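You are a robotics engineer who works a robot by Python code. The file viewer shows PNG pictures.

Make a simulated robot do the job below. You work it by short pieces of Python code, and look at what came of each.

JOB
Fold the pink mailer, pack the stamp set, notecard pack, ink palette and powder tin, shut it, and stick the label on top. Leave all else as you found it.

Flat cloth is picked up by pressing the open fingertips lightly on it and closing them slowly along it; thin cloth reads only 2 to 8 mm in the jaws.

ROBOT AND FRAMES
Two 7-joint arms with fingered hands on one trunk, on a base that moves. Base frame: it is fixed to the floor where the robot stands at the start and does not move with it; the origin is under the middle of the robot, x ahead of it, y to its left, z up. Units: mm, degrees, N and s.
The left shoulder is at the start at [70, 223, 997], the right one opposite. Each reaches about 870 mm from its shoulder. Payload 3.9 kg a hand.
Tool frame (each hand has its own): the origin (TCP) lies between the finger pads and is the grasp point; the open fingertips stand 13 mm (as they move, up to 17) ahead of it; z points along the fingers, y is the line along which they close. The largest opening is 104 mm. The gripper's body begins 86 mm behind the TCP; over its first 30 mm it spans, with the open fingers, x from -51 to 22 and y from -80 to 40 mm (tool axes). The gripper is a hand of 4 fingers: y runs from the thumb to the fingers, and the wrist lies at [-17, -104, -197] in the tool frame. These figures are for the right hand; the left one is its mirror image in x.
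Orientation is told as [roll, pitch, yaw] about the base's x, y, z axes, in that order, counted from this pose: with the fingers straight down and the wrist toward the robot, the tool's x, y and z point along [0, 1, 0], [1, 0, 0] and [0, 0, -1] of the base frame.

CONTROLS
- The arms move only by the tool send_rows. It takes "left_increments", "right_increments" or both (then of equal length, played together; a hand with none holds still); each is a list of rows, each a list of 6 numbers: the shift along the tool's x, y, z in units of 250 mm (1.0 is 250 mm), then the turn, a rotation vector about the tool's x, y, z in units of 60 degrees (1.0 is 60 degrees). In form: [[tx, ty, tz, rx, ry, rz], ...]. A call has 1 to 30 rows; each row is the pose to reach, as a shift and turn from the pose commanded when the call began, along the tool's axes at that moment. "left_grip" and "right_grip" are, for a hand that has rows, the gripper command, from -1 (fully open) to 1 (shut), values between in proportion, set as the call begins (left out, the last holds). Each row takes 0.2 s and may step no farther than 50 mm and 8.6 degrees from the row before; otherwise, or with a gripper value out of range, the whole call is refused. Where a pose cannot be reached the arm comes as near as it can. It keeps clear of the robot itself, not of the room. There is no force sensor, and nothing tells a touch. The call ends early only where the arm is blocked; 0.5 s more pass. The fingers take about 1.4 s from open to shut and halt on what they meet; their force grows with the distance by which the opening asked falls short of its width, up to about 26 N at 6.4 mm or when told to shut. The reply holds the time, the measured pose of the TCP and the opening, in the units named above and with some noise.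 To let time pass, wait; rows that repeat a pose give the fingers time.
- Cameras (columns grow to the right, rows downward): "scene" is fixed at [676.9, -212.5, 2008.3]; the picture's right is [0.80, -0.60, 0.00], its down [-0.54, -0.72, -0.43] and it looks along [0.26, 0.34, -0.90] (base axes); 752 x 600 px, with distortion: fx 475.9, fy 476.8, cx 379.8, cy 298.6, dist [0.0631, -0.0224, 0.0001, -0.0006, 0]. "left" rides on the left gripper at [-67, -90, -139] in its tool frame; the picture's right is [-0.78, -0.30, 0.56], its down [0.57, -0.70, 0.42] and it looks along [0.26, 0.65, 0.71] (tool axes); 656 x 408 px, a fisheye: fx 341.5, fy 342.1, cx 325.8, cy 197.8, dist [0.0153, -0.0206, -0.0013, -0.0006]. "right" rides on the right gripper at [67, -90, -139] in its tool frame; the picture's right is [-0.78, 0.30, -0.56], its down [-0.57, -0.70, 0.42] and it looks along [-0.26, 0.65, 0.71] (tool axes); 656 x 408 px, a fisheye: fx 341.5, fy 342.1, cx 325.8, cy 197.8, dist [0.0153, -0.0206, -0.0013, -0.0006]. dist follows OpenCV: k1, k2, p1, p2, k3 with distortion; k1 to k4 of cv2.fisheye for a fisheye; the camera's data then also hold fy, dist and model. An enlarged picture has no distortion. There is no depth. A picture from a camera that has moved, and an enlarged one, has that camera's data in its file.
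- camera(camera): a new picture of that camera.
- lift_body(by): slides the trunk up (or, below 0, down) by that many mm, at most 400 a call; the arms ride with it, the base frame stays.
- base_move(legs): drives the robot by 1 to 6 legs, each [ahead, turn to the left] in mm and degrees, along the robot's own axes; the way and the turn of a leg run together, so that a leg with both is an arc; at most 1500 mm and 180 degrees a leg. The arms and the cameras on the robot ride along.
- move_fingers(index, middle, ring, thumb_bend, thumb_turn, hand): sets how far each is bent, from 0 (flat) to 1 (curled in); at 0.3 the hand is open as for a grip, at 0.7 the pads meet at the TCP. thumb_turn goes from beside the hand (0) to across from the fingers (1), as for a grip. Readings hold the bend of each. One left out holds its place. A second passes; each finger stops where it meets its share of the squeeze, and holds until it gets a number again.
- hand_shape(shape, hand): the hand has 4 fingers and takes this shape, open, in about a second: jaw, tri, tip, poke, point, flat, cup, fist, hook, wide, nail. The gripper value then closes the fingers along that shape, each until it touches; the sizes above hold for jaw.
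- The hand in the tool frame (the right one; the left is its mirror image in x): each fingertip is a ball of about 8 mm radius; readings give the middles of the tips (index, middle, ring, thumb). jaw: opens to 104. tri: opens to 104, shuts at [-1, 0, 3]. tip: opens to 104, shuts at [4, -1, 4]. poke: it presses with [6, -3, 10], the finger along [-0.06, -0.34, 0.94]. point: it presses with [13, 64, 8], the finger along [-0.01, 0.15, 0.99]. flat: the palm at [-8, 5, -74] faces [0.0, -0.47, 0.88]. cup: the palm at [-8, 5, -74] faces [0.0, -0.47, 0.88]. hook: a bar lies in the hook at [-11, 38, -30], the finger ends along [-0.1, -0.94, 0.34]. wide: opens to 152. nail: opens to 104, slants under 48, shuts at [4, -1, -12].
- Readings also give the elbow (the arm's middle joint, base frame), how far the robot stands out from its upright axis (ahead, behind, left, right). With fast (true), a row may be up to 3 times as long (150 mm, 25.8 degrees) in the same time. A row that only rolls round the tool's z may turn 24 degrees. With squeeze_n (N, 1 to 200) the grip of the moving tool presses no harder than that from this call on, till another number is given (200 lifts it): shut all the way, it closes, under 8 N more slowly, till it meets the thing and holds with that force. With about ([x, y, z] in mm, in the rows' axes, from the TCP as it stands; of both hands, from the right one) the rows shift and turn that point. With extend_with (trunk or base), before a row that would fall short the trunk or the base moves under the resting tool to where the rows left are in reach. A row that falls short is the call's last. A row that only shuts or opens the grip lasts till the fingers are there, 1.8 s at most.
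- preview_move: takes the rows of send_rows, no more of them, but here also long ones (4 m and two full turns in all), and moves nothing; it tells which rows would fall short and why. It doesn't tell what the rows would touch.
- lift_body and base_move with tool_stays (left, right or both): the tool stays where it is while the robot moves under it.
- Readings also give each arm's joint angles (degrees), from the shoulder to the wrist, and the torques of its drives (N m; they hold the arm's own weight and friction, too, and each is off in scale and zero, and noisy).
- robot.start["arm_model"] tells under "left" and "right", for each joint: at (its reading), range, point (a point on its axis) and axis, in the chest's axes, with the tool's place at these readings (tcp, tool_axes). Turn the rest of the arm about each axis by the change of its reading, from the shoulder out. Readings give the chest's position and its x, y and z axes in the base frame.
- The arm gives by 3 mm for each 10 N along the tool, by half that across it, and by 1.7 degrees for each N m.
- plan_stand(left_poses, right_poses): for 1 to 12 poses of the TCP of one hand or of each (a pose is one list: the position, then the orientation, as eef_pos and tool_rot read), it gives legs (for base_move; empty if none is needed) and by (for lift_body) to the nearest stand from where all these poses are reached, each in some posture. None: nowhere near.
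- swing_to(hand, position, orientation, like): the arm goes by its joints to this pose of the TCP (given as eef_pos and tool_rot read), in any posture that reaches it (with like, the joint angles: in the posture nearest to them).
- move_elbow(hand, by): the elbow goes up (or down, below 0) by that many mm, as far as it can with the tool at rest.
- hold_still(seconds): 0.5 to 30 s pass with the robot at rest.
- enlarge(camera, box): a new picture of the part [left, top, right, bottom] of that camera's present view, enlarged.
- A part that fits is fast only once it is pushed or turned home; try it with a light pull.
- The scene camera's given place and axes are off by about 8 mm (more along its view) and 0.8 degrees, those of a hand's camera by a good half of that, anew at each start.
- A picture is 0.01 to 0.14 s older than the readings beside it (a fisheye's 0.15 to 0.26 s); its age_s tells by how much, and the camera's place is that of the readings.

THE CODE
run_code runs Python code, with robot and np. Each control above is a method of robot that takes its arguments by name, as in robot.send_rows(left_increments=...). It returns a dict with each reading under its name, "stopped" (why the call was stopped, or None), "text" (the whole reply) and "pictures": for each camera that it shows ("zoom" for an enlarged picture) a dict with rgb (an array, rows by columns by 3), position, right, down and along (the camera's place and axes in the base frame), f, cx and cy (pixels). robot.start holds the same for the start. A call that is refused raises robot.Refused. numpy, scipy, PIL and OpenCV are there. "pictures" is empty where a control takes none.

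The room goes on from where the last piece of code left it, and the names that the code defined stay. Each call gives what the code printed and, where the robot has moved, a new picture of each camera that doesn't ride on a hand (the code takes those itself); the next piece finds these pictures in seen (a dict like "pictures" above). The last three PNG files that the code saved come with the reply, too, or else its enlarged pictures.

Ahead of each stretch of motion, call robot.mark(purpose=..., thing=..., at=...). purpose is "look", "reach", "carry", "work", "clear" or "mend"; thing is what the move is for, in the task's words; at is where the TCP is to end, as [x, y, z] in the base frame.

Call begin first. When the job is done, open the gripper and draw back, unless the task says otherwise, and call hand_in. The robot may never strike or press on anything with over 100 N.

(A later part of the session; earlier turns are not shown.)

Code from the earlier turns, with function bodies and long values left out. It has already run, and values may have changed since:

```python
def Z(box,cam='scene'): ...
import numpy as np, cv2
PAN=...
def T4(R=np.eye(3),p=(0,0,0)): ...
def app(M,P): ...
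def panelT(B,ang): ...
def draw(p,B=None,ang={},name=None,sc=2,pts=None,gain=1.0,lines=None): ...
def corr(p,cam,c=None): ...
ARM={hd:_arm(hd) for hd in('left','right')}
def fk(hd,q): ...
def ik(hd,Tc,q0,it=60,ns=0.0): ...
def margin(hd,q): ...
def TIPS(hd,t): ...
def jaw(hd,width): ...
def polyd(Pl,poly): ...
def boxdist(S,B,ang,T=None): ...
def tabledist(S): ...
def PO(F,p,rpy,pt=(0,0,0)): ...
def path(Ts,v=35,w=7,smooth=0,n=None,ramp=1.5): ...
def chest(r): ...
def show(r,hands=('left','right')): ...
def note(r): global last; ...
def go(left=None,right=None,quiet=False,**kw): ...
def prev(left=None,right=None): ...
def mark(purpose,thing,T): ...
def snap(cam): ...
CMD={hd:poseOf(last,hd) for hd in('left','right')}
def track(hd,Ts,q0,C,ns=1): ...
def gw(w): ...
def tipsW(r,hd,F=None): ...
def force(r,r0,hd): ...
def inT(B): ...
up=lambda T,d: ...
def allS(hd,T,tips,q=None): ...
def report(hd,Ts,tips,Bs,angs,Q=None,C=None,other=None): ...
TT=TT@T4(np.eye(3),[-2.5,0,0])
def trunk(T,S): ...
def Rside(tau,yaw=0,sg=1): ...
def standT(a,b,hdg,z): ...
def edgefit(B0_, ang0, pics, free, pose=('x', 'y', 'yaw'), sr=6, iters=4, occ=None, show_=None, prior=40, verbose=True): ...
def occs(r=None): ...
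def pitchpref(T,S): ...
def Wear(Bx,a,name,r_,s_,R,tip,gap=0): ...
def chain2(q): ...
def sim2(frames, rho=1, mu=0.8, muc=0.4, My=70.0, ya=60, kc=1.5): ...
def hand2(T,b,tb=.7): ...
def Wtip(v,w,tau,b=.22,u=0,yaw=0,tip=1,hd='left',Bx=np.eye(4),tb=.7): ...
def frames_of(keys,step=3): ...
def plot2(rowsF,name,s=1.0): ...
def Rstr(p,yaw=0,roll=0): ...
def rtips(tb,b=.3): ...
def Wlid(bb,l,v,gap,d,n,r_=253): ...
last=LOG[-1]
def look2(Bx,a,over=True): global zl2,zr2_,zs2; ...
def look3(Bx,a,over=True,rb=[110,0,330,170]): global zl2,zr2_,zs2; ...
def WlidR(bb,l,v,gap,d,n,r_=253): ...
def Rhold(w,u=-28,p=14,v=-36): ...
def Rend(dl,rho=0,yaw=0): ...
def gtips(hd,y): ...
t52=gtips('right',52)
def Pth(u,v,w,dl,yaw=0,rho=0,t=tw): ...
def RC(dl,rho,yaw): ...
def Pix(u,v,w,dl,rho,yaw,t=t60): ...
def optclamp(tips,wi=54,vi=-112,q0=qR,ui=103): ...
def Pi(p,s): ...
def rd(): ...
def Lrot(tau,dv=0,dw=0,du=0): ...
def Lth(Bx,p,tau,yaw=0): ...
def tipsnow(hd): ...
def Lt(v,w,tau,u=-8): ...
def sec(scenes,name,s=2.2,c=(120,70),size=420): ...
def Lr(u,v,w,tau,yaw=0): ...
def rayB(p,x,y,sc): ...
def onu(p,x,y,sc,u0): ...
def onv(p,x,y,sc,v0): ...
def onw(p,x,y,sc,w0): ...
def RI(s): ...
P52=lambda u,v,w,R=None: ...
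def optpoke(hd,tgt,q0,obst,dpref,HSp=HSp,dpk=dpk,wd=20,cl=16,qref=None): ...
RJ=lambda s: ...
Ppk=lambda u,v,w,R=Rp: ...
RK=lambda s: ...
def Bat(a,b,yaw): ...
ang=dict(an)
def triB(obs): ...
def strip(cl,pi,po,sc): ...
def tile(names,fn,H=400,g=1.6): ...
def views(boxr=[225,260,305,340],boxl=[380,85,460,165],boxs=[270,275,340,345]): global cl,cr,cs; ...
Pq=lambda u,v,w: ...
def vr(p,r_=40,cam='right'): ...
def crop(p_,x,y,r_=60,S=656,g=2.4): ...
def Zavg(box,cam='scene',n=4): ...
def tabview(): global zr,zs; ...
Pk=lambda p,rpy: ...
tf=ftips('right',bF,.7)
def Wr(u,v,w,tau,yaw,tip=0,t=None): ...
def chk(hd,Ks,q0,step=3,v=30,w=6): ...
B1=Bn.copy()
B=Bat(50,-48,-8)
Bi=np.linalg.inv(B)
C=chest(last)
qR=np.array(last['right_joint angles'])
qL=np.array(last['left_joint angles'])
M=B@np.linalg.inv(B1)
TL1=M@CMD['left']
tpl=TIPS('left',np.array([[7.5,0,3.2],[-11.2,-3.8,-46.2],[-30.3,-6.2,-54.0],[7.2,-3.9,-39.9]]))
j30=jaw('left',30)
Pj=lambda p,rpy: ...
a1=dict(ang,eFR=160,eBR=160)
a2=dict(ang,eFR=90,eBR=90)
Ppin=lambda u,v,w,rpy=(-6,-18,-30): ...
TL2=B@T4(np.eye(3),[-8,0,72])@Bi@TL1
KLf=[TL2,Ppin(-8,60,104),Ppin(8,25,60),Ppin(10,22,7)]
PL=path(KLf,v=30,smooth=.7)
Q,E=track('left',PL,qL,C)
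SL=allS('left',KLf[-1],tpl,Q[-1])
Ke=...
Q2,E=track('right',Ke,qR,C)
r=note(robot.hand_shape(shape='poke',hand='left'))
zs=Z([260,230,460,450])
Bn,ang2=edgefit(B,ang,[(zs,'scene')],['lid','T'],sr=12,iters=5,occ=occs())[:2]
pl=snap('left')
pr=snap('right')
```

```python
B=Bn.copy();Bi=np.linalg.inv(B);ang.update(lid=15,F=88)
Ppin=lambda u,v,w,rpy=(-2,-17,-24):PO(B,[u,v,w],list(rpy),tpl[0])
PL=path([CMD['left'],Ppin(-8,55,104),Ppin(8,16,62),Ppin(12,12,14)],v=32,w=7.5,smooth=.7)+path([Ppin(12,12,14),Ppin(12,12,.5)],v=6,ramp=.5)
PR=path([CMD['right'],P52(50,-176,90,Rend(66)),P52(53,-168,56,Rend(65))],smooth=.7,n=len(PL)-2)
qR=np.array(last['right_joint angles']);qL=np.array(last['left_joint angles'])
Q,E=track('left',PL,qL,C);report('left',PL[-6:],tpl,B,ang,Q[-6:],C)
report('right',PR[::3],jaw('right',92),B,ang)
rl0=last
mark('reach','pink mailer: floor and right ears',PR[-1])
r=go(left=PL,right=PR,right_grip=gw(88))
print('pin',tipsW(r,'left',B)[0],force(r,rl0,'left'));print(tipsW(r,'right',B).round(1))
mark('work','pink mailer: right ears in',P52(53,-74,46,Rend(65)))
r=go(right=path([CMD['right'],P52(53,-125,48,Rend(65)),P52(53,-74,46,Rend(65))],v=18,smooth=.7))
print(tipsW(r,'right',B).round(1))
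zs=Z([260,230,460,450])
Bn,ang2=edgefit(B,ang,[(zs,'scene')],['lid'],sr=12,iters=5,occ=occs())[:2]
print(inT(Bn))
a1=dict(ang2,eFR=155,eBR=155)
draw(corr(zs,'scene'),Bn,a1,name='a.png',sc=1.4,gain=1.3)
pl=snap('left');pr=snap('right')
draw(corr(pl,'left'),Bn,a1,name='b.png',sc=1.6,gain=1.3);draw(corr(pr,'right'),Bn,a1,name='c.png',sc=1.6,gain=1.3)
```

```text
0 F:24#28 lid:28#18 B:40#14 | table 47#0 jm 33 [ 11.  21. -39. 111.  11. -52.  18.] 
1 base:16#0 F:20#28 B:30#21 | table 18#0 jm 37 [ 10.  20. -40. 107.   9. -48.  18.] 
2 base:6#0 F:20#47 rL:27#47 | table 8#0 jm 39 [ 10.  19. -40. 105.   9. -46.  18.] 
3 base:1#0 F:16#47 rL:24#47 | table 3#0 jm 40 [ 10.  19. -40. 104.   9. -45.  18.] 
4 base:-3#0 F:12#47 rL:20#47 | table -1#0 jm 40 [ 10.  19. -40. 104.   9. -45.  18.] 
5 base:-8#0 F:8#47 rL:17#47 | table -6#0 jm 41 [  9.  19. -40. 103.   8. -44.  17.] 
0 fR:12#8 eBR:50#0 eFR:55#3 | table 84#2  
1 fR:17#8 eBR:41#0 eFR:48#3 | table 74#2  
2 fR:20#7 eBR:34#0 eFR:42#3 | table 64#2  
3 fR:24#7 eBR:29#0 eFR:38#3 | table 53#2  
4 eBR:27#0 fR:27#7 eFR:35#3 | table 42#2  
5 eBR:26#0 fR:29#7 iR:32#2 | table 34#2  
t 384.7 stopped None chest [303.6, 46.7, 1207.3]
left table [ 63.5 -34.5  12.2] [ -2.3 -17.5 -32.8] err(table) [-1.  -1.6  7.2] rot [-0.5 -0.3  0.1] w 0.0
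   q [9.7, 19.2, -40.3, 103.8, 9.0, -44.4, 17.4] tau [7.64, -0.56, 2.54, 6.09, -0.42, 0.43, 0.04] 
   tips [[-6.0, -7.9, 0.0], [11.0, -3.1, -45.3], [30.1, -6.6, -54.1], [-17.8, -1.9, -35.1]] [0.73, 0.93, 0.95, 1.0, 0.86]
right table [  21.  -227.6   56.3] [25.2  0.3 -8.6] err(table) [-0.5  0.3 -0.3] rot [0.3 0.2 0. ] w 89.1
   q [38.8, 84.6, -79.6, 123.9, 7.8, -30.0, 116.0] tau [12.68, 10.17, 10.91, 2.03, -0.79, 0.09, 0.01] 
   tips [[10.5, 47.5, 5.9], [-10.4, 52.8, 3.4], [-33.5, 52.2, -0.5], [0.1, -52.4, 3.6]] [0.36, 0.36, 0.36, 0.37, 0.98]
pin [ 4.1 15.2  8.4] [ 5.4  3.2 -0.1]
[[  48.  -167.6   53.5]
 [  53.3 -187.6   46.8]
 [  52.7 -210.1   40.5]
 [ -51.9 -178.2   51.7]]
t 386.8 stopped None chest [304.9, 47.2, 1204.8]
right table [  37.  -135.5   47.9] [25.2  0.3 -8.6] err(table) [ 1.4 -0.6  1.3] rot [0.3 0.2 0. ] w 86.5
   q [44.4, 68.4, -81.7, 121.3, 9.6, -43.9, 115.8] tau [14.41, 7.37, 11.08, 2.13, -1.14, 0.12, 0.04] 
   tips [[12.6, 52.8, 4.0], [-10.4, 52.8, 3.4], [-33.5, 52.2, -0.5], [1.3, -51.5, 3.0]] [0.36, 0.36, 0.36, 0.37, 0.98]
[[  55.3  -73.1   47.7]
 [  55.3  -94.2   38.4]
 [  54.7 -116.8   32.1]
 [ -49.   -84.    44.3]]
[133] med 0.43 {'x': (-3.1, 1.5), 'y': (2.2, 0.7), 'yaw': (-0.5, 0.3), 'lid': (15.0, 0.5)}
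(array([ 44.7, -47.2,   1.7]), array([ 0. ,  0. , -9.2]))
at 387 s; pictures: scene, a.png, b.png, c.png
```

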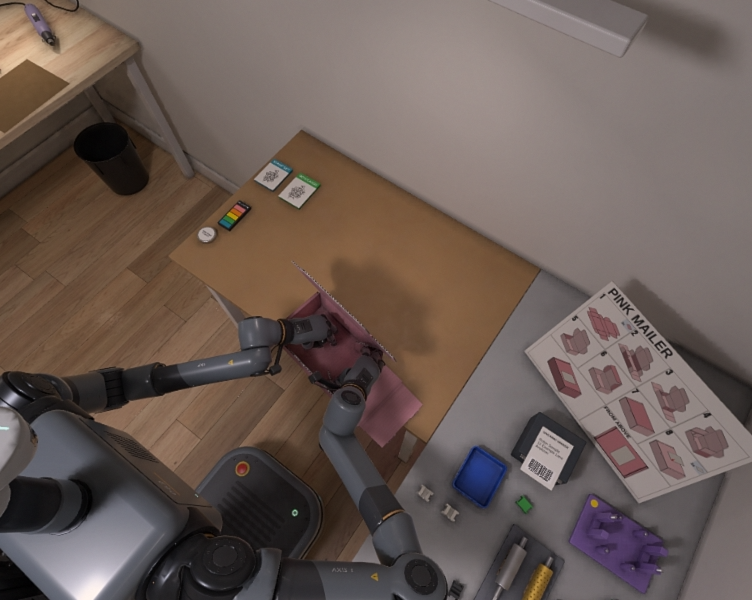

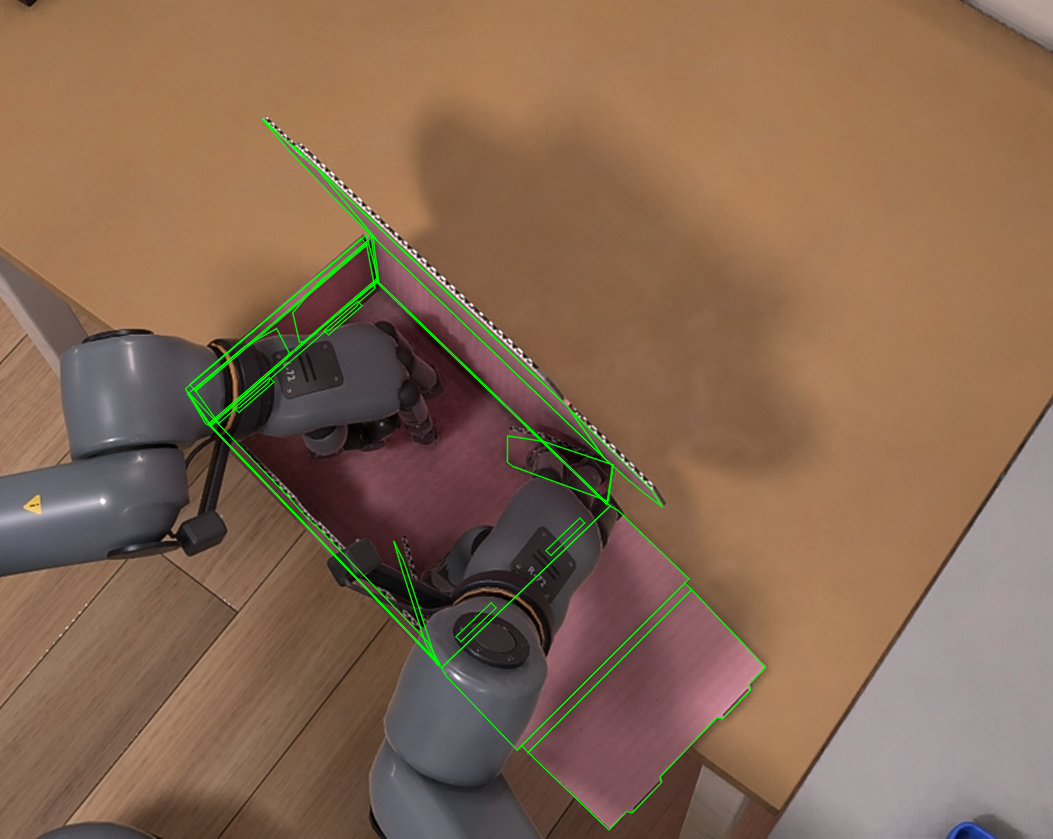

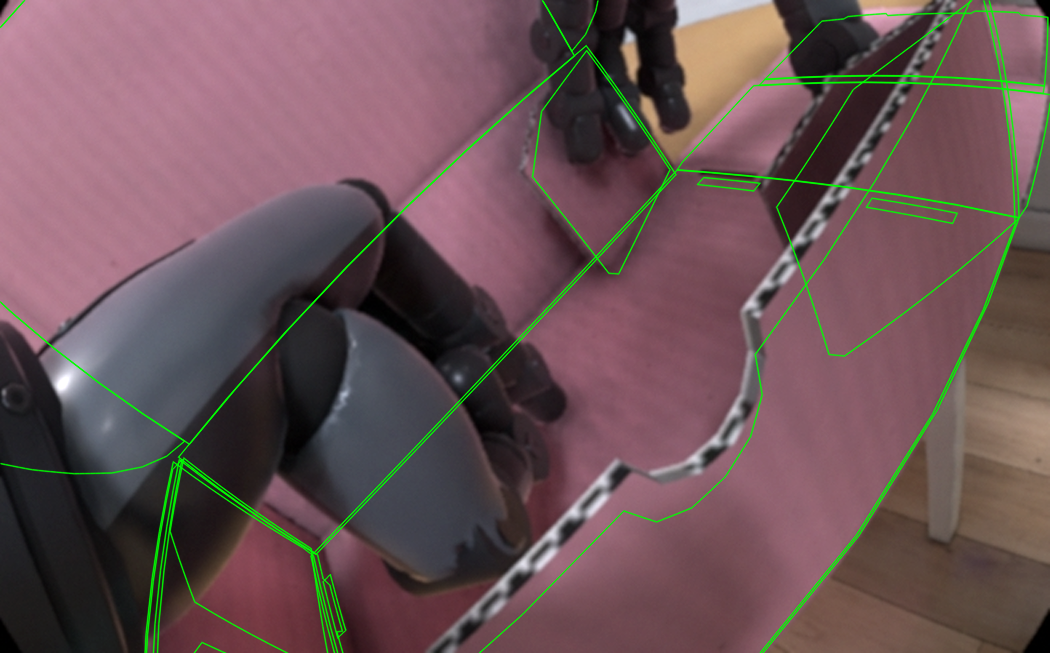

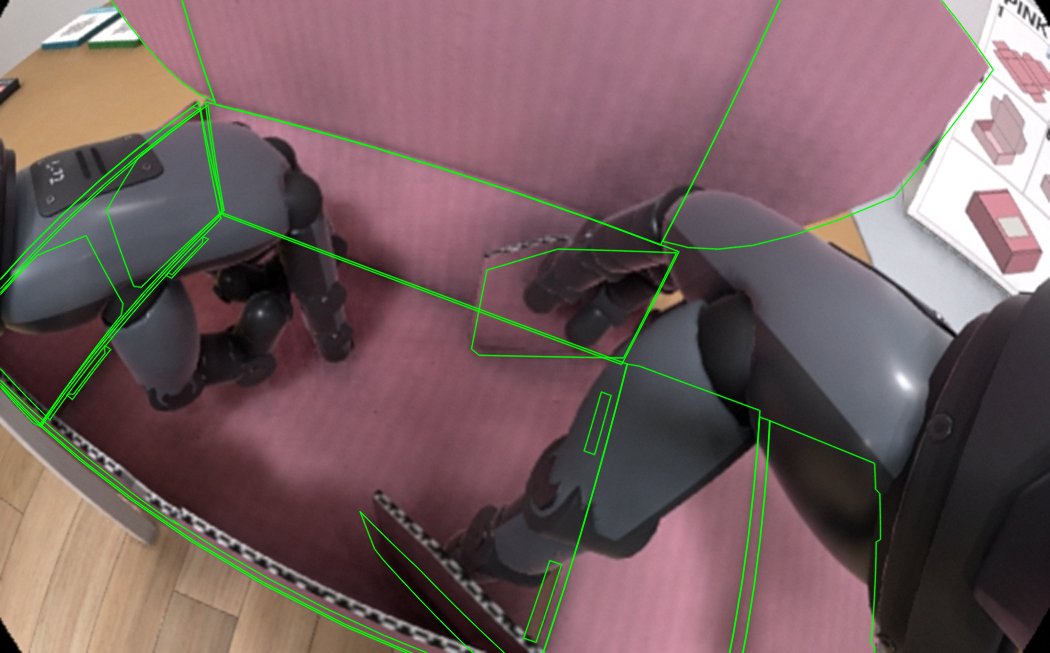

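```python
B=Bn.copy();Bi=np.linalg.inv(B);ang.update(F=90);a2=dict(ang,eFR=90,eBR=90)
SL=occs()[0];qR=np.array(last['right_joint angles'])
Kp=[CMD['right'],P52(50,-112,72,Rend(65)),Pj([36,-95,135],[18,-20,0]),Pj([45,-58,172],[8,-48,0])]
Tp=Pj([130,-58,168],[8,-48,0])
PA=path(Kp,v=28,smooth=.8,ramp=1.2)[:-1]+path([Kp[-1],Tp],v=18,ramp=.8)
Q2,E=track('right',PA,qR,C);print(E.max().round(1))
report('right',PA,t52,B,a2,Q2,C,SL)
prev(right=PA)
mark('work','pink mailer: lid back, out of the right wall\'s way',Tp)
r=go(right=PA)
zs=Z([260,230,460,450])
Bn,ang2=edgefit(B,dict(a2,lid=-22),[(zs,'scene')],['lid'],sr=14,iters=5,occ=occs())[:2]
print(inT(Bn))
draw(corr(zs,'scene'),Bn,ang2,name='a.png',sc=1.4,gain=1.3)
pl=snap('left');draw(corr(pl,'left'),Bn,ang2,name='b.png',sc=1.6,gain=1.3)
```

```text
0.0
0 eBR:-9#15 eFR:-0#30 fR:3#14 | table 31#2 jm 21 [ 44.  70. -81. 123.   9. -44. 116.] other 72
1 eFR:-8#3 eBR:-1#1 fR:4#14 | table 49#2 jm 17 [ 43.  76. -81. 127.   9. -43. 116.] other 91
2 eFR:3#3 fR:8#14 eBR:10#1 | table 74#2 jm 14 [ 41.  77. -80. 130.   1. -48. 119.] other 93
3 fR:12#14 eFR:12#3 F:17#3 | table 88#3 jm 12 [ 40.  75. -80. 132.  -7. -55. 120.] other 90
4 fR:13#16 lid:16#16 eFR:21#3 | table 95#3 jm 11 [ 40.  73. -81. 133. -14. -61. 119.] other 89
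5 fR:12#16 lid:12#16 eFR:26#3 | table 94#3 jm 13 [ 39.  69. -82. 131. -22. -67. 119.] other 81
6 lid:10#16 fR:10#16 T:29#14 | table 91#3 jm 15 [ 39.  64. -83. 129. -28. -73. 118.] other 61
7 lid:9#16 fR:12#2 T:25#14 | table 90#3 jm 19 [ 39.  60. -85. 125. -35. -78. 118.] other 42
8 lid:8#16 fR:9#2 T:23#15 | table 89#3 jm 23 [ 40.  56. -87. 121. -41. -82. 117.] other 23
9 lid:-2#16 fR:1#2 T:15#14 | table 89#3 jm 27 [ 41.  54. -87. 117. -42. -83. 117.] other 13
10 lid:-10#15 fR:-7#23 T:5#14 | table 88#3 jm 29 [ 42.  54. -86. 115. -41. -81. 118.] other 6
11 fR:-10#21 lid:-10#21 T:6#13 | table 87#3 jm 31 [ 43.  54. -85. 113. -40. -79. 118.] other 5
12 fR:-10#20 lid:-9#20 T:7#12 | table 86#3 jm 33 [ 44.  53. -85. 111. -39. -76. 119.] other 8
13 lid:-11#5 fR:-8#19 T:8#11 | table 86#3 jm 36 [ 45.  53. -84. 108. -38. -74. 120.] other 15
14 lid:-12#4 fR:-11#18 T:8#4 | table 85#3 jm 38 [ 45.  52. -84. 106. -38. -73. 120.] other 21
every row is in reach
t 390.4 stopped None chest [303.9, 45.8, 1207.4]
right table [ 125.3 -130.2  133.9] [  8.2 -48.   -9.4] err(table) [-0.6  0.7  1.2] rot [-0.  -0.   0.2] w 88.1
   q [46.4, 52.7, -84.9, 106.7, -36.9, -73.6, 120.7] tau [16.94, 7.35, 12.32, 1.91, -0.58, -0.38, -0.04] 
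   tips [[12.6, 52.8, 4.0], [-10.9, 51.7, 3.3], [-33.5, 52.2, -0.5], [-0.4, -53.0, 3.3]] [0.36, 0.37, 0.36, 0.36, 0.99]
[164] med 0.52 {'x': (-3.6, 0.9), 'y': (3.0, 0.6), 'yaw': (-0.6, 0.2), 'lid': (-30.1, 0.5)}
(array([ 41.7, -43.6,   1.7]), array([ 0. ,  0. , -9.8]))
at 390 s; pictures: scene, a.png, b.png
```

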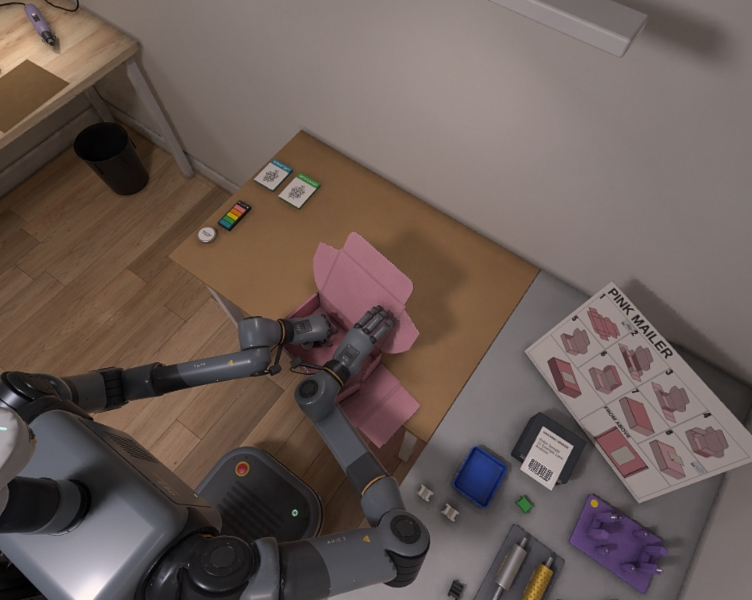

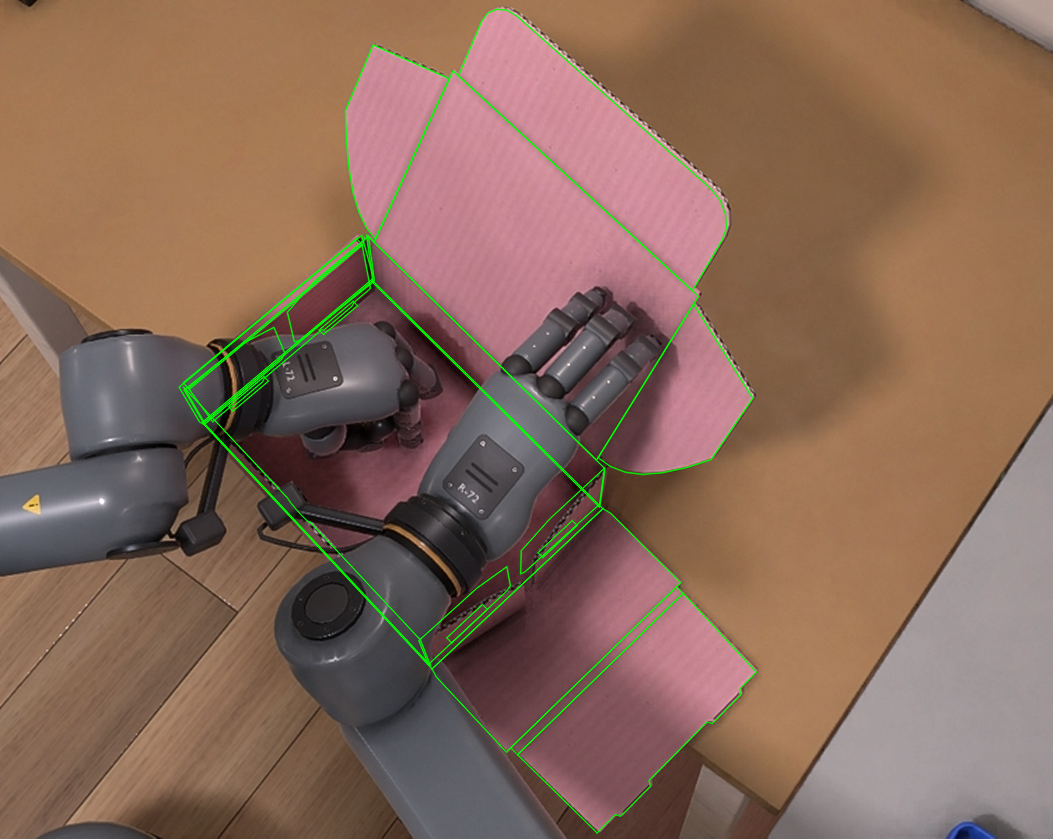

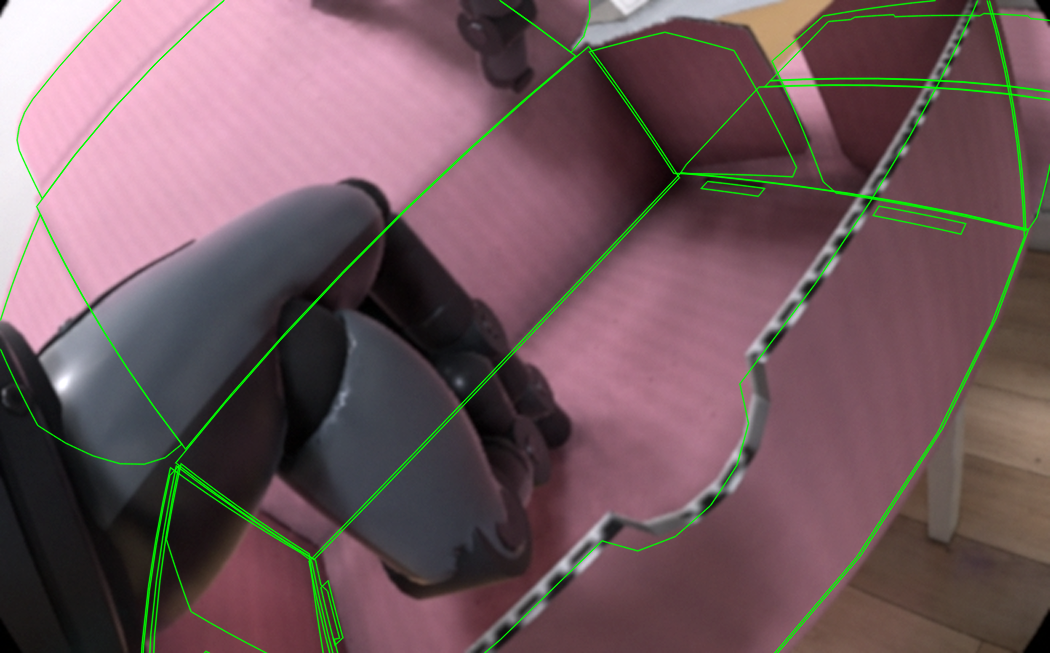

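```python
show(last,['left']);print(tipsW(last,'left',B)[0])
B=Bn.copy();Bi=np.linalg.inv(B)
zl=Z([400,0,600,160],'left');zs=Z([335,335,405,400])
a3=dict(a2,lid=-30,eFR=75,eBR=82)
draw(corr(zl,'left'),B,a3,name='a.png',sc=1.5,gain=1.4);draw(corr(zs,'scene'),B,a3,name='b.png',sc=1.5,gain=1.5)
```

```text
t 390.4 stopped None chest [303.9, 45.8, 1207.4]
left table [ 65.  -36.2  12.5] [ -2.5 -17.7 -32.6] err(table) [ 0.4 -3.3  7.5] rot [-0.7 -0.5  0. ] w 0.0
   q [9.7, 19.0, -40.3, 103.7, 8.8, -44.2, 17.5] tau [6.18, 0.33, 2.11, 4.96, -0.39, -0.45, -0.12] 
   tips [[-7.1, -1.3, 3.5], [11.0, -3.1, -45.3], [30.1, -6.6, -54.1], [-7.7, -3.6, -40.8]] [0.71, 0.93, 0.95, 1.0, 1.0]
[15.1  7.5  7.4]
at 390 s; pictures: a.png, b.png
```

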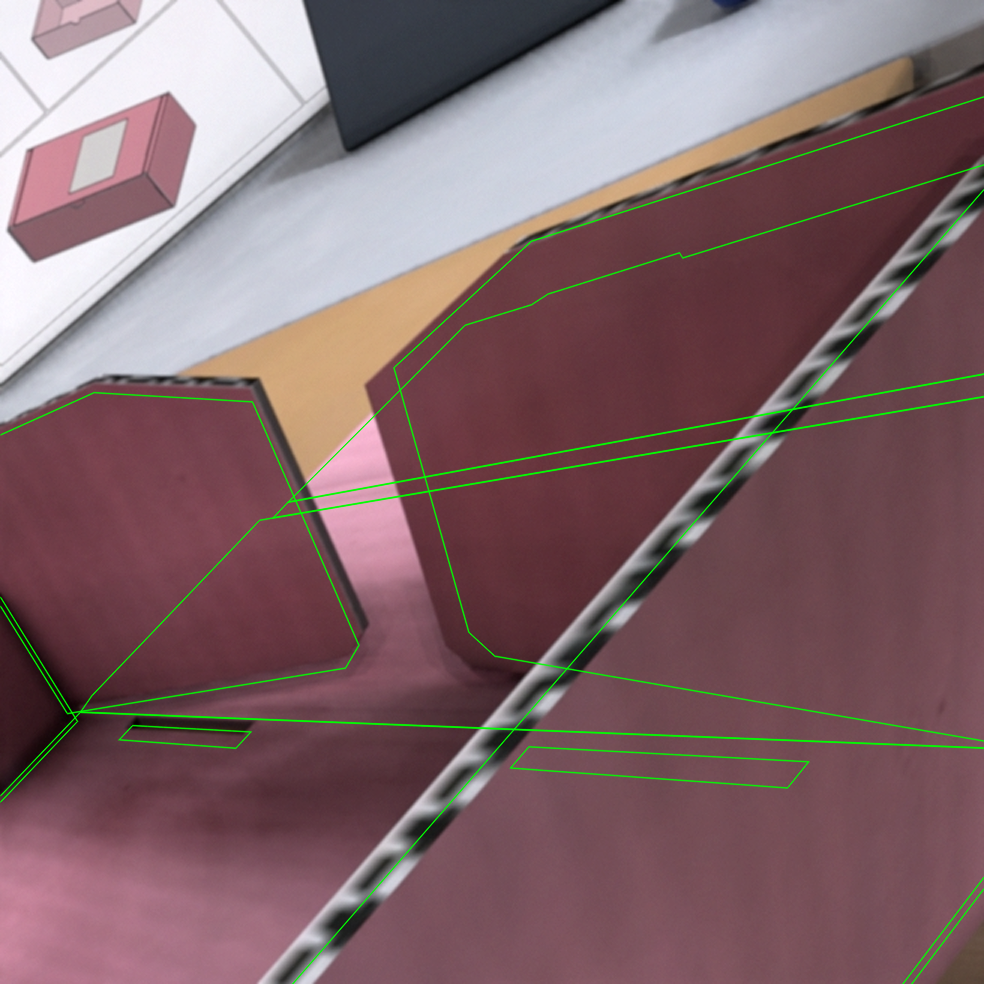

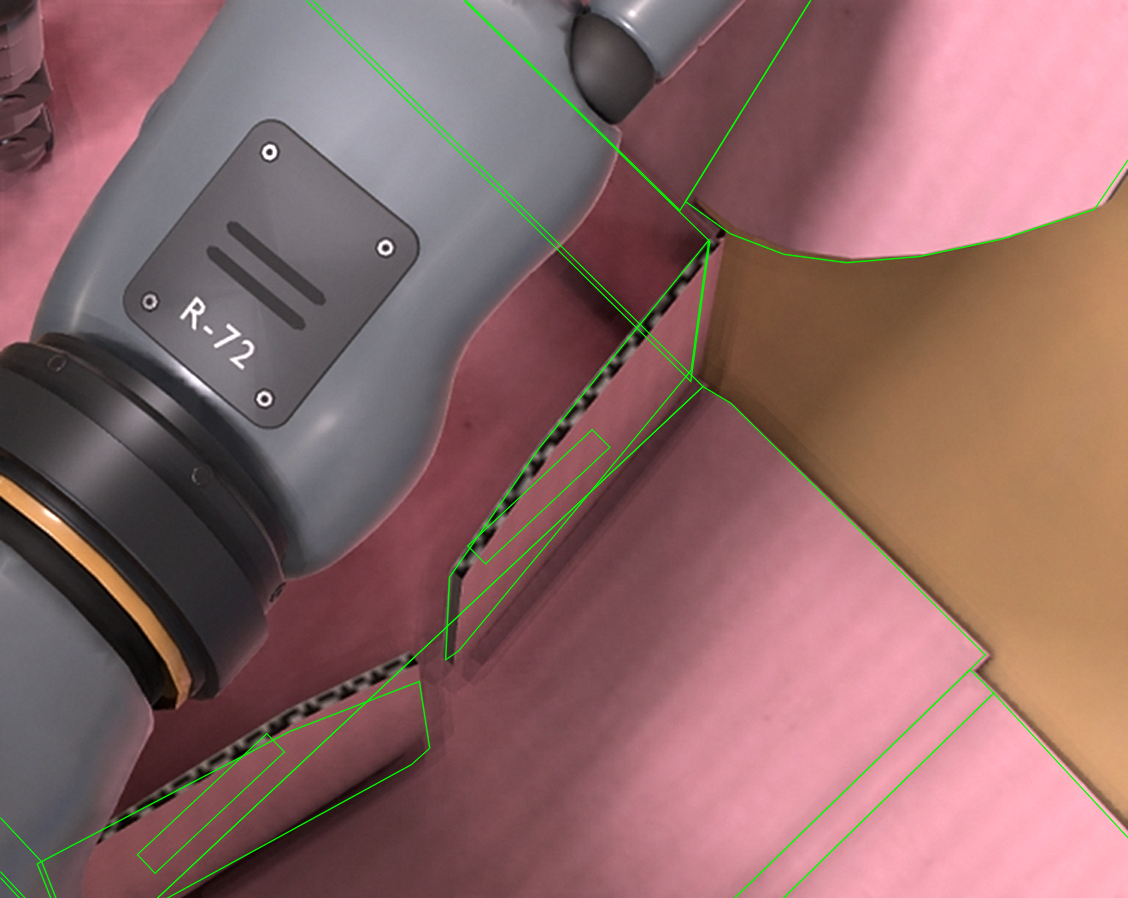

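```python
ang.update(lid=-4,eFR=78,eBR=82);C=chest(last);qR=np.array(last['right_joint angles']);SL=occs()[0]
KL=[Wr(-118,238,-27,55,80),Wr(-36,238,-27,55,70),Wr(-33,232,30,54,60),Wr(-28,204,80,54,40),Wr(-22,158,116,54,15),Wr(-20,112,119,54,0),Wr(-20,79,105,49,0),Wr(-20,68,82,37,0),Wr(-20,62,56,27,0)]
a9=dict(ang,eFR=90,eBR=90)
AL=[ang,ang,dict(ang,sR=21),dict(a9,sR=46,rR=4,iR=4),dict(a9,sR=71,rR=8,iR=8),dict(a9,sR=90,rR=9,iR=9),dict(a9,sR=90,rR=32,iR=32),dict(a9,sR=90,rR=47,iR=47),dict(a9,sR=90,rR=60,iR=60)]
TPin=PO(B,[-7,-116,27],Rside(3,0,-1))
for q0 in ([22,42,-27,99,84,-68,-55],[22,42,-27,99,-96,68,125]):
    Q,E=track('right',(KL+[TPin])[::-1],np.array(q0,float),C,ns=2);Q=Q[::-1];print(E.round(1))
    report('right',KL,tf,B,AL,Q,C,SL);print(Q[-1].round(0))
    if q0[4]>0: Qa=Q
    else: Qb=Q
for a_ in AL[5:]+[dict(a9,sR=90,rR=52,iR=52)]:
    D=boxdist(SL,B,a_);print('left to iR',D['iR'].min().round(0),end='; ')
for T in KL[5:]: print(app(Bi@T,tf).round(0).tolist())
```

```text
[0. 0. 0. 0. 0. 0. 0. 0. 0. 0.]
0 iR:36#1 rR:54#0 sR:55#0 | table 18#61 jm 9 [ -48.  -14.   13.  104.  134.  -47. -138.] other 255
1 iR:-9#14 rR:38#0 sR:43#0 | table -30#61 jm 21 [ -33.   -2.   14.   99.  128.  -42. -126.] other 235
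2 iR:-9#15 rR:29#0 sR:35#0 | table -41#64 jm 31 [ -35.   11.   10.  110.  125.  -38. -110.] other 222
3 iR:1#0 rR:28#0 sR:34#0 | table 2#64 jm 34 [-27.  27.   9. 110. 125. -47. -96.] other 191
4 iR:2#0 rR:34#0 sR:41#0 | table 38#64 jm 38 [ -9.  36.   4.  99. 126. -65. -89.] other 145
5 iR:-6#1 sR:25#3 eFR:28#3 | table 41#64 jm 39 [  6.  34.  -4.  88. 125. -76. -88.] other 95
6 sR:-3#3 iR:-2#1 eFR:-0#3 | table 40#3 jm 44 [  7.  34.  -8.  91. 120. -71. -85.] other 60
7 sR:-3#3 iR:-0#0 eFR:-0#3 | table 28#3 jm 46 [  8.  39. -13.  98. 110. -65. -76.] other 48
8 sR:-1#3 iR:0#0 eFR:1#3 | table 13#3 jm 43 [ 10.  42. -19. 101. 100. -62. -68.] other 44
[ 20.  45. -31. 109.  75. -67. -42.]
[0. 0. 0. 0. 0. 0. 0. 0. 0. 0.]
0 iR:36#1 rR:54#0 sR:55#0 | table 45#64 jm 3 [-45. -20.   5.  89. -39.  51.  21.] other 255
1 iR:-9#14 rR:38#0 sR:43#0 | table -11#64 jm 12 [-29. -11.  11.  82. -47.  49.  34.] other 235
2 iR:-9#15 rR:29#0 sR:35#0 | table -34#64 jm 22 [-32.  -1.   8.  92. -53.  47.  50.] other 222
3 iR:1#0 rR:28#0 sR:34#0 | table -34#61 jm 39 [-24.  16.   5.  92. -55.  55.  65.] other 191
4 iR:2#0 rR:34#0 sR:41#0 | table -1#61 jm 44 [ -7.  28.  -2.  81. -54.  71.  73.] other 145
5 iR:-6#1 sR:25#3 eFR:28#3 | table 1#61 jm 34 [  7.  29.  -9.  69. -55.  81.  74.] other 95
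6 sR:-3#3 iR:-2#1 eFR:-0#3 | table 10#61 jm 39 [  8.  29. -12.  71. -60.  76.  76.] other 60
7 sR:-3#3 iR:-0#0 eFR:-0#3 | table 28#3 jm 45 [  9.  33. -15.  76. -68.  70.  84.] other 48
8 sR:-1#3 iR:0#0 eFR:1#3 | table 13#3 jm 48 [ 11.  36. -19.  79. -76.  67.  91.] other 44
[ 21.  43. -28.  87. -97.  68. 116.]
left to iR 98.0; left to iR 43.0; left to iR 31.0; left to iR 41.0; left to iR 33.0; [[-20.0, -112.0, 119.0], [4.0, -109.0, 120.0], [28.0, -114.0, 122.0], [-7.0, -154.0, 57.0]]
[[-20.0, -79.0, 105.0], [4.0, -76.0, 106.0], [28.0, -80.0, 108.0], [-7.0, -126.0, 47.0]]
[[-20.0, -68.0, 82.0], [4.0, -65.0, 82.0], [28.0, -69.0, 85.0], [-7.0, -126.0, 35.0]]
[[-20.0, -62.0, 56.0], [4.0, -59.0, 56.0], [28.0, -62.0, 59.0], [-7.0, -128.0, 20.0]]
at 390 s; pictures: none, as the robot has not moved
```

```python
KL=[Wr(-118,236,-29,48,92),Wr(-34,236,-29,48,92),Wr(-34,232,30,47,90),Wr(-32,204,80,45,80),Wr(-27,160,116,45,50),Wr(-21,116,121,45,12),Wr(-20,77,105,46,0),Wr(-20,67,82,36,0),Wr(-20,62,56,27,0)]
for nm,q0 in (('A',[22,42,-27,99,84,-68,-55]),('B',[22,42,-27,99,-96,68,125]),('B2',[30,60,-50,95,-90,68,140])):
    D_=path((KL+[TPin])[::-1],v=30,w=6,ramp=0)
    Qd,E=track('right',D_,np.array(q0,float),C,ns=1)
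    idx=[int(np.argmin([np.abs(D_[i]-T)[:3].sum() for i in range(len(D_))])) for T in KL]
    Q=np.array([ik('right',np.linalg.inv(C)@T,Qd[i])[0] for T,i in zip(KL,idx)])
    print(nm,E.max().round(1),'min table',min(tabledist(allS('right',T,tf,q)).min() for T,q in zip(D_,Qd)).round(0))
    report('right',KL,tf,B,AL,Q,C,SL)
    globals()['Q'+nm]=Q
```

```text
A 0.0 min table 13.0
0 iR:41#1 rR:53#0 sR:55#0 | table 79#2 jm 15 [-51.  10. -26. 112.  44.  34. -44.] other 245
1 iR:-9#14 rR:26#7 sR:31#6 | table 24#0 jm 26 [-40.   3. -18. 108.  47.  23. -49.] other 230
2 iR:-10#8 rR:29#10 sR:35#10 | table 37#0 jm 19 [-47.  -4. -16. 122.  45.   9. -53.] other 200
3 iR:-6#7 rR:28#0 sR:34#0 | table 72#3 jm 11 [-49.  -5. -15. 133.  41.  -8. -51.] other 191
4 iR:4#0 rR:35#0 sR:41#0 | table 72#3 jm 10 [-35.  34.  -6. 134.  80. -16. -54.] other 150
5 iR:1#0 rR:33#0 sR:40#0 | table 60#3 jm 36 [ -6.  38.  -1. 108. 114. -60. -76.] other 104
6 iR:-3#1 sR:-2#3 eFR:1#3 | table 43#3 jm 45 [  7.  34.  -8.  94. 116. -70. -81.] other 58
7 sR:-3#3 iR:-0#0 eFR:-0#3 | table 29#3 jm 45 [  8.  38. -12.  99. 107. -66. -74.] other 47
8 sR:-1#3 iR:0#0 eFR:1#3 | table 13#3 jm 43 [ 10.  40. -17. 101.  99. -64. -68.] other 44
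B 0.0 min table 13.0
0 iR:41#1 rR:53#0 sR:55#0 | table 79#2 jm 6 [-55. -17. -12. 101. -11.  33.  -4.] other 245
1 iR:-9#14 rR:26#7 sR:31#6 | table 24#0 jm 2 [-41. -21.  -5.  97. -16.  25.  -2.] other 231
2 iR:-10#8 rR:29#10 sR:35#10 | table 37#0 jm 1 [-47. -22.  -9. 109. -32.  19.  12.] other 200
3 iR:-6#7 rR:28#0 sR:34#0 | table 72#3 jm 6 [-49. -17.  -7. 115. -68.  20.  52.] other 191
4 iR:4#0 rR:35#0 sR:41#0 | table 47#61 jm 31 [-33.  16.  -1. 113. -73.  33.  84.] other 150
5 iR:1#0 rR:33#0 sR:40#0 | table 43#61 jm 50 [ -4.  32.  -5.  87. -63.  65.  84.] other 104
6 iR:-3#1 sR:-2#3 eFR:1#3 | table 23#61 jm 40 [  8.  29. -12.  74. -63.  75.  79.] other 58
7 sR:-3#3 iR:-0#0 eFR:-0#3 | table 29#3 jm 45 [  9.  33. -15.  77. -70.  70.  85.] other 47
8 sR:-1#3 iR:0#0 eFR:1#3 | table 13#3 jm 48 [ 11.  36. -18.  79. -76.  67.  91.] other 44
B2 0.0 min table 13.0
0 iR:41#1 rR:53#0 sR:55#0 | table 79#2 jm 6 [-55. -17. -12. 101. -11.  33.  -4.] other 245
1 iR:-9#14 rR:26#7 sR:31#6 | table 24#0 jm 2 [-41. -21.  -5.  97. -16.  25.  -2.] other 231
2 iR:-10#8 rR:29#10 sR:35#10 | table 37#0 jm 1 [-47. -22.  -9. 109. -32.  19.  12.] other 200
3 iR:-6#7 rR:28#0 sR:34#0 | table 72#3 jm 11 [-48. -12. -10. 116. -60.  15.  46.] other 191
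4 iR:4#0 rR:35#0 sR:41#0 | table 54#61 jm 30 [-33.  29.  -8. 114. -55.  21.  73.] other 150
5 iR:1#0 rR:33#0 sR:40#0 | table 44#61 jm 55 [ -3.  44. -17.  89. -48.  56.  77.] other 104
6 iR:-3#1 sR:-2#3 eFR:1#3 | table 25#61 jm 48 [ 10.  39. -25.  75. -48.  67.  74.] other 58
7 sR:-3#3 iR:-0#0 eFR:-0#3 | table 29#3 jm 53 [ 12.  43. -28.  79. -55.  62.  80.] other 47
8 sR:-1#3 iR:0#0 eFR:1#3 | table 13#3 jm 57 [ 15.  46. -32.  80. -62.  58.  87.] other 44
at 390 s; pictures: none, as the robot has not moved
```

```python
KL=[Wr(-118,236,-29,47,80),Wr(-34,236,-29,47,78),Wr(-34,232,30,46,76),Wr(-32,204,80,44,66),Wr(-27,160,116,44,40),Wr(-21,116,121,45,10),Wr(-20,77,105,46,0),Wr(-20,67,82,36,0),Wr(-20,62,56,27,0)]
D_=path(KL+[TPin],v=25,w=5,ramp=0)
rng=np.random.default_rng(0);lo,hi=ARM['right']['rng'].T;sols=[]
for i in range(150):
    q,e=ik('right',np.linalg.inv(C)@KL[0],rng.uniform(lo*.7,hi*.7),it=80)
    if e<.1 and margin('right',q)>6 and all(np.abs(q-s).max()>12 for s in sols): sols.append(q)
out=[]
for q in sols:
    Qd,E=track('right',D_,q,C,ns=1)
    if E.max()>.5: continue
    tb=min(tabledist(allS('right',T,tf,q_))[4:].min() for T,q_ in zip(D_,Qd))
    out.append((min(margin('right',q_) for q_ in Qd),tb,np.abs(np.diff(Qd,axis=0)).max(),q,Qd))
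for m,tb,st,q,Qd in sorted(out,key=lambda x:x[3][1]): print(round(m),round(tb),round(st),q.round(0),'->',Qd[len(Qd)//2].round(0),Qd[-1].round(0),'elbow',app(np.linalg.inv(TT)@C,fk('right',q)[1][3]).round(0))
```

```text
9 21 25 [ -53.  -17.   10.  114.  119.  -38. -125.] -> [-17.  52.  -4. 118. 124. -35. -80.] [ 29.  56. -44. 110.  84. -55. -40.] elbow [-612. -156.  208.]
12 21 9 [-52. -13.  -4.  98. -34.  37.  20.] -> [-15.  54. -21. 104. -28.  34.  64.] [ 44.  63. -67.  89. -66.  44. 112.] elbow [-612. -167.  202.]
14 15 11 [ -53.   -5.    5.  112.  137.  -31. -136.] -> [-13.  64. -11. 116. 145. -29. -94.] [ 40.  64. -59. 110.  92. -45. -39.] elbow [-633. -210.  208.]
18 21 8 [-52.  -4. -11. 101. -17.  32.   9.] -> [-12.  64. -30. 108.  -7.  29.  48.] [ 57.  66. -86.  91. -52.  35. 105.] elbow [-628. -205.  204.]
11 4 10 [ -52.    4.    2.  110.  153.  -29. -147.] -> [-13.  65. -12. 115. 148. -28. -96.] [ 42.  64. -61. 110.  93. -44. -39.] elbow [-639. -248.  209.]
18 21 8 [-52.   7. -18. 106.   7.  29.  -9.] -> [ -5.  75. -41. 114.  19.  27.  28.] [  69.   67. -104.   93.  -35.   29.   95.] elbow [-638. -254.  208.]
15 21 10 [-50.  16. -23. 110.  28.  29. -25.] -> [  3.  81. -51. 117.  35.  29.  16.] [  75.   66. -112.   95.  -25.   26.   87.] elbow [-638. -298.  213.]
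12 21 12 [-49.  23. -26. 112.  42.  31. -35.] -> [  7.  83. -56. 118.  40.  30.  12.] [  77.   66. -115.   95.  -21.   25.   85.] elbow [-633. -331.  217.]
11 21 11 [-45.  32. -30. 115.  58.  36. -45.] -> [-19.  37.   2. 120. 108. -45. -72.] [ 21.  46. -33. 109.  76. -66. -42.] elbow [-616. -377.  223.]
9 21 13 [-26.  56. -53. 117.  86.  60. -55.] -> [ 11.  84. -60. 119.  44.  31.   9.] [  79.   65. -117.   96.  -18.   24.   83.] elbow [-515. -478.  243.]
8 21 8 [  27.   61. -112.  117.  111.   97.  -50.] -> [  60.   88. -115.  122.   67.   44.   -7.] [  96.   59. -139.  104.   25.   19.   49.] elbow [-315. -490.  264.]
8 21 11 [ -1.  64. -81. 118.  98.  79. -54.] -> [ 26.  88. -78. 120.  55.  35.   1.] [  85.   64. -125.   98.   -6.   22.   73.] elbow [-416. -505.  256.]
at 390 s; pictures: none, as the robot has not moved
```

```python
def flapang(s):  # progress 0..90 side wall, beyond that the roll
    al=min(s,90);be=max(0,(al-29)*22/61)+max(0,s-90);e=90 if al>40 else 80
    return dict(ang,sR=al,rR=be/2,iR=be/2,eFR=e,eBR=e)
def flapstate(S,s0=0):
    for s in np.arange(s0,250,2.):
        a_=flapang(s);T_=panelT(B,a_);ok=True;best=(9e9,None)
        for n in('sR','rR','iR'):
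            Pl=(S[:,:3]-T_[n][:3,3])@T_[n][:3,:3];d=polyd(Pl,PAN[n][3])-S[:,3]
            if n=='sR' and s>=90: continue
            i=d.argmin()
            if d[i]<best[0]: best=(d[i],n,i,Pl[i].round(0))
            ins=(polyd(Pl*[1,1,0]-[0,0,.8],PAN[n][3])<0)&(Pl[:,2]>0)&(Pl[:,2]<60)
            if ins.any(): ok=False
        if best[0]>-.5 and ok: return s,best
    return None,None
KL=[Wr(-112,238,-40,28,80),Wr(-52,238,-40,28,78),Wr(-52,236,10,29,74),Wr(-48,214,58,32,60),Wr(-36,168,106,38,32),Wr(-24,120,120,44,8),Wr(-20,77,105,46,0),Wr(-20,67,82,36,0),Wr(-20,62,56,27,0)]
K0=[CMD['right'],Pj([40,-110,172],[8,-44,0]),Pj([-50,-215,130],[4,-34,6]),Wr(-112,238,40,28,80),KL[0]]
D0=path(K0,v=38,smooth=1);Q0,E=track('right',D0,qR,C);print(E.max())
report('right',D0[::2],tf,B,ang,Q0[::2],C,SL)
D_=path(KL,v=25,w=5,ramp=0);Qd,E=track('right',D_,Q0[-1],C);print(E.max());s=0
for T,q in list(zip(D_,Qd)):
    S=allS('right',T,tf,q)[np.r_[0:52,55:68]];s,b=flapstate(S,max(0,s-4));D=boxdist(S,B,flapang(s));o=min((D[n].min(),n) for n in D if n not in('sR','rR','iR'))
    print(app(Bi@T,tf[0]).round(0),'s',s,round(b[0]),b[1:],'| oth',round(o[0]),o[1],'tab',round(tabledist(S).min()),q.round(0),round(margin('right',q)))
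```

```text
0.0007922143361174284
0 lid:-10#8 fR:-5#21 T:3#14 | table 117#3 jm 35 [ 46.  54. -85. 109. -37. -74. 120.] other 18
1 fR:15#1 lid:17#1 T:41#16 | table 121#3 jm 22 [ 41.  62. -87. 122. -39. -80. 119.] other 42
2 eFR:51#3 fR:62#1 F:66#31 | table 114#3 jm 11 [ 35.  74. -90. 133. -43. -79. 122.] other 102
3 eFR:87#3 F:88#3 iR:94#3 | table 119#3 jm 5 [ 30.  87. -93. 139. -50. -73. 128.] other 167
4 iR:73#3 rR:82#3 sR:83#3 | table 112#1 jm 7 [ 24.  91. -98. 137. -58. -70. 132.] other 203
5 iR:41#1 rR:55#0 sR:57#0 | table 74#61 jm 14 [  20.   86. -102.  130.  -63.  -72.  135.] other 220
6 iR:27#16 rR:50#0 sR:52#0 | table 24#61 jm 28 [  18.   76. -102.  116.  -64.  -72.  139.] other 245
144.13246910029508
[ -88. -238.  -40.] s 0.0 12 ('iR', np.int64(15), array([ -94., -263.,  -10.])) | oth 115 base tab 12 [  20.   74. -101.  112.  -63.  -69.  140.] 32
[ -63. -238.  -40.] s 6.0 4 ('iR', np.int64(14), array([ -78., -265.,  -15.])) | oth 113 base tab 4 [  22.   75. -100.  110.  -62.  -65.  141.] 31
[ -52. -237.  -26.] s 10.0 0 ('iR', np.int64(14), array([ -66., -265.,  -12.])) | oth 108 eFR tab 6 [  24.   77. -100.  112.  -62.  -63.  141.] 31
[ -52. -236.   -1.] s 20.0 1 ('iR', np.int64(14), array([ -66., -269.,  -13.])) | oth 104 eFR tab 22 [  25.   82. -100.  116.  -64.  -61.  141.] 28
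[ -51. -232.   19.] s 28.0 2 ('iR', np.int64(14), array([ -64., -272.,  -14.])) | oth 99 eFR tab 36 [  27.   86. -100.  118.  -67.  -57.  143.] 26
[ -50. -224.   36.] s 34.0 4 ('iR', np.int64(14), array([ -60., -273.,  -16.])) | oth 91 eFR tab 44 [ 29.  89. -99. 119. -73. -52. 146.] 25
[ -48. -216.   52.] s 38.0 0 ('iR', np.int64(14), array([ -57., -277.,  -12.])) | oth 83 eFR tab 55 [ 31.  92. -99. 119. -79. -48. 151.] 21
[ -46. -208.   63.] s 42.0 0 ('iR', np.int64(7), array([ -77., -259.,  -12.])) | oth 82 eFR tab 63 [ 34.  94. -98. 118. -85. -44. 157.] 15
[ -44. -200.   72.] s 46.0 0 ('iR', np.int64(9), array([ -57., -242.,  -11.])) | oth 73 eFR tab 69 [ 36.  95. -97. 117. -93. -40. 164.] 8
[ -42. -191.   80.] s 52.0 2 ('iR', np.int64(0), array([ -42., -226.,  -12.])) | oth 66 eFR tab 76 [  48.   95. -107.  115. -100.  -40.  172.] 0
[ -40. -183.   88.] s 58.0 4 ('iR', np.int64(0), array([ -40., -228.,  -13.])) | oth 60 eFR tab 73 [  84.   84. -147.  112.  -95.  -52.  172.] 0
[ -38. -176.   97.] s 62.0 2 ('iR', np.int64(0), array([ -38., -231.,  -12.])) | oth 57 eFR tab 71 [  87.   83. -147.  110.  -99.  -52.  172.] 0
[ -36. -169.  105.] s 66.0 2 ('iR', np.int64(0), array([ -36., -235.,  -12.])) | oth 55 eFR tab 70 [  89.   81. -147.  108. -103.  -53.  172.] 0
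[ -34. -159.  108.] s 70.0 0 ('iR', np.int64(0), array([ -34., -235.,  -10.])) | oth 50 eFR tab 67 [  91.   77. -147.  105. -105.  -55.  172.] 0
[ -32. -149.  111.] s 76.0 3 ('iR', np.int64(0), array([ -32., -234.,  -13.])) | oth 46 eFR tab 63 [  92.   73. -147.  102. -107.  -58.  172.] 0
[ -29. -139.  114.] s 80.0 3 ('iR', np.int64(0), array([ -29., -235.,  -12.])) | oth 43 eFR tab 61 [  93.   69. -147.   99. -108.  -62.  172.] 0
[ -27. -130.  117.] s 84.0 3 ('iR', np.int64(0), array([ -27., -236.,  -13.])) | oth 43 eFR tab 60 [  94.   65. -147.   95. -109.  -65.  172.] 0
[ -24. -121.  120.] s 86.0 0 ('iR', np.int64(0), array([ -24., -240.,   -9.])) | oth 45 eFR tab 60 [  94.   60. -147.   91. -111.  -69.  172.] 0
[ -22. -101.  114.] s 108.0 1 ('iR', np.int64(1), array([   2., -239.,  -10.])) | oth 27 eFR tab 52 [  93.   55. -147.   87. -110.  -72.  172.] 0
[-20. -80. 106.] s 132.0 0 ('iR', np.int64(1), array([   3., -248.,  -10.])) | oth 4 eFR tab 44 [  92.   49. -147.   82. -109.  -75.  172.] 0
[-20. -73.  96.] s 146.0 0 ('iR', np.int64(1), array([   4., -249.,   -9.])) | oth 0 eFR tab 37 [  94.   48. -147.   83. -109.  -70.  172.] 0
[-20. -68.  84.] s 160.0 0 ('iR', np.int64(0), array([ -20., -247.,  -10.])) | oth 0 eFR tab 31 [  96.   48. -147.   86. -109.  -65.  172.] 0
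Traceback (most recent call last):
  File "code238", line 22, in <module>
    S=allS('right',T,tf,q)[np.r_[0:52,55:68]];s,b=flapstate(S,max(0,s-4));D=boxdist(S,B,flapang(s));o=min((D[n].min(),n) for n in D if n not in('sR','rR','iR'))
                                                                                        ~~~~~~~^^^
  File "code238", line 2, in flapang
    al=min(s,90);be=max(0,(al-29)*22/61)+max(0,s-90);e=90 if al>40 else 80
TypeError: '<' not supported between instances of 'int' and 'NoneType'
at 390 s; pictures: none, as the robot has not moved
```

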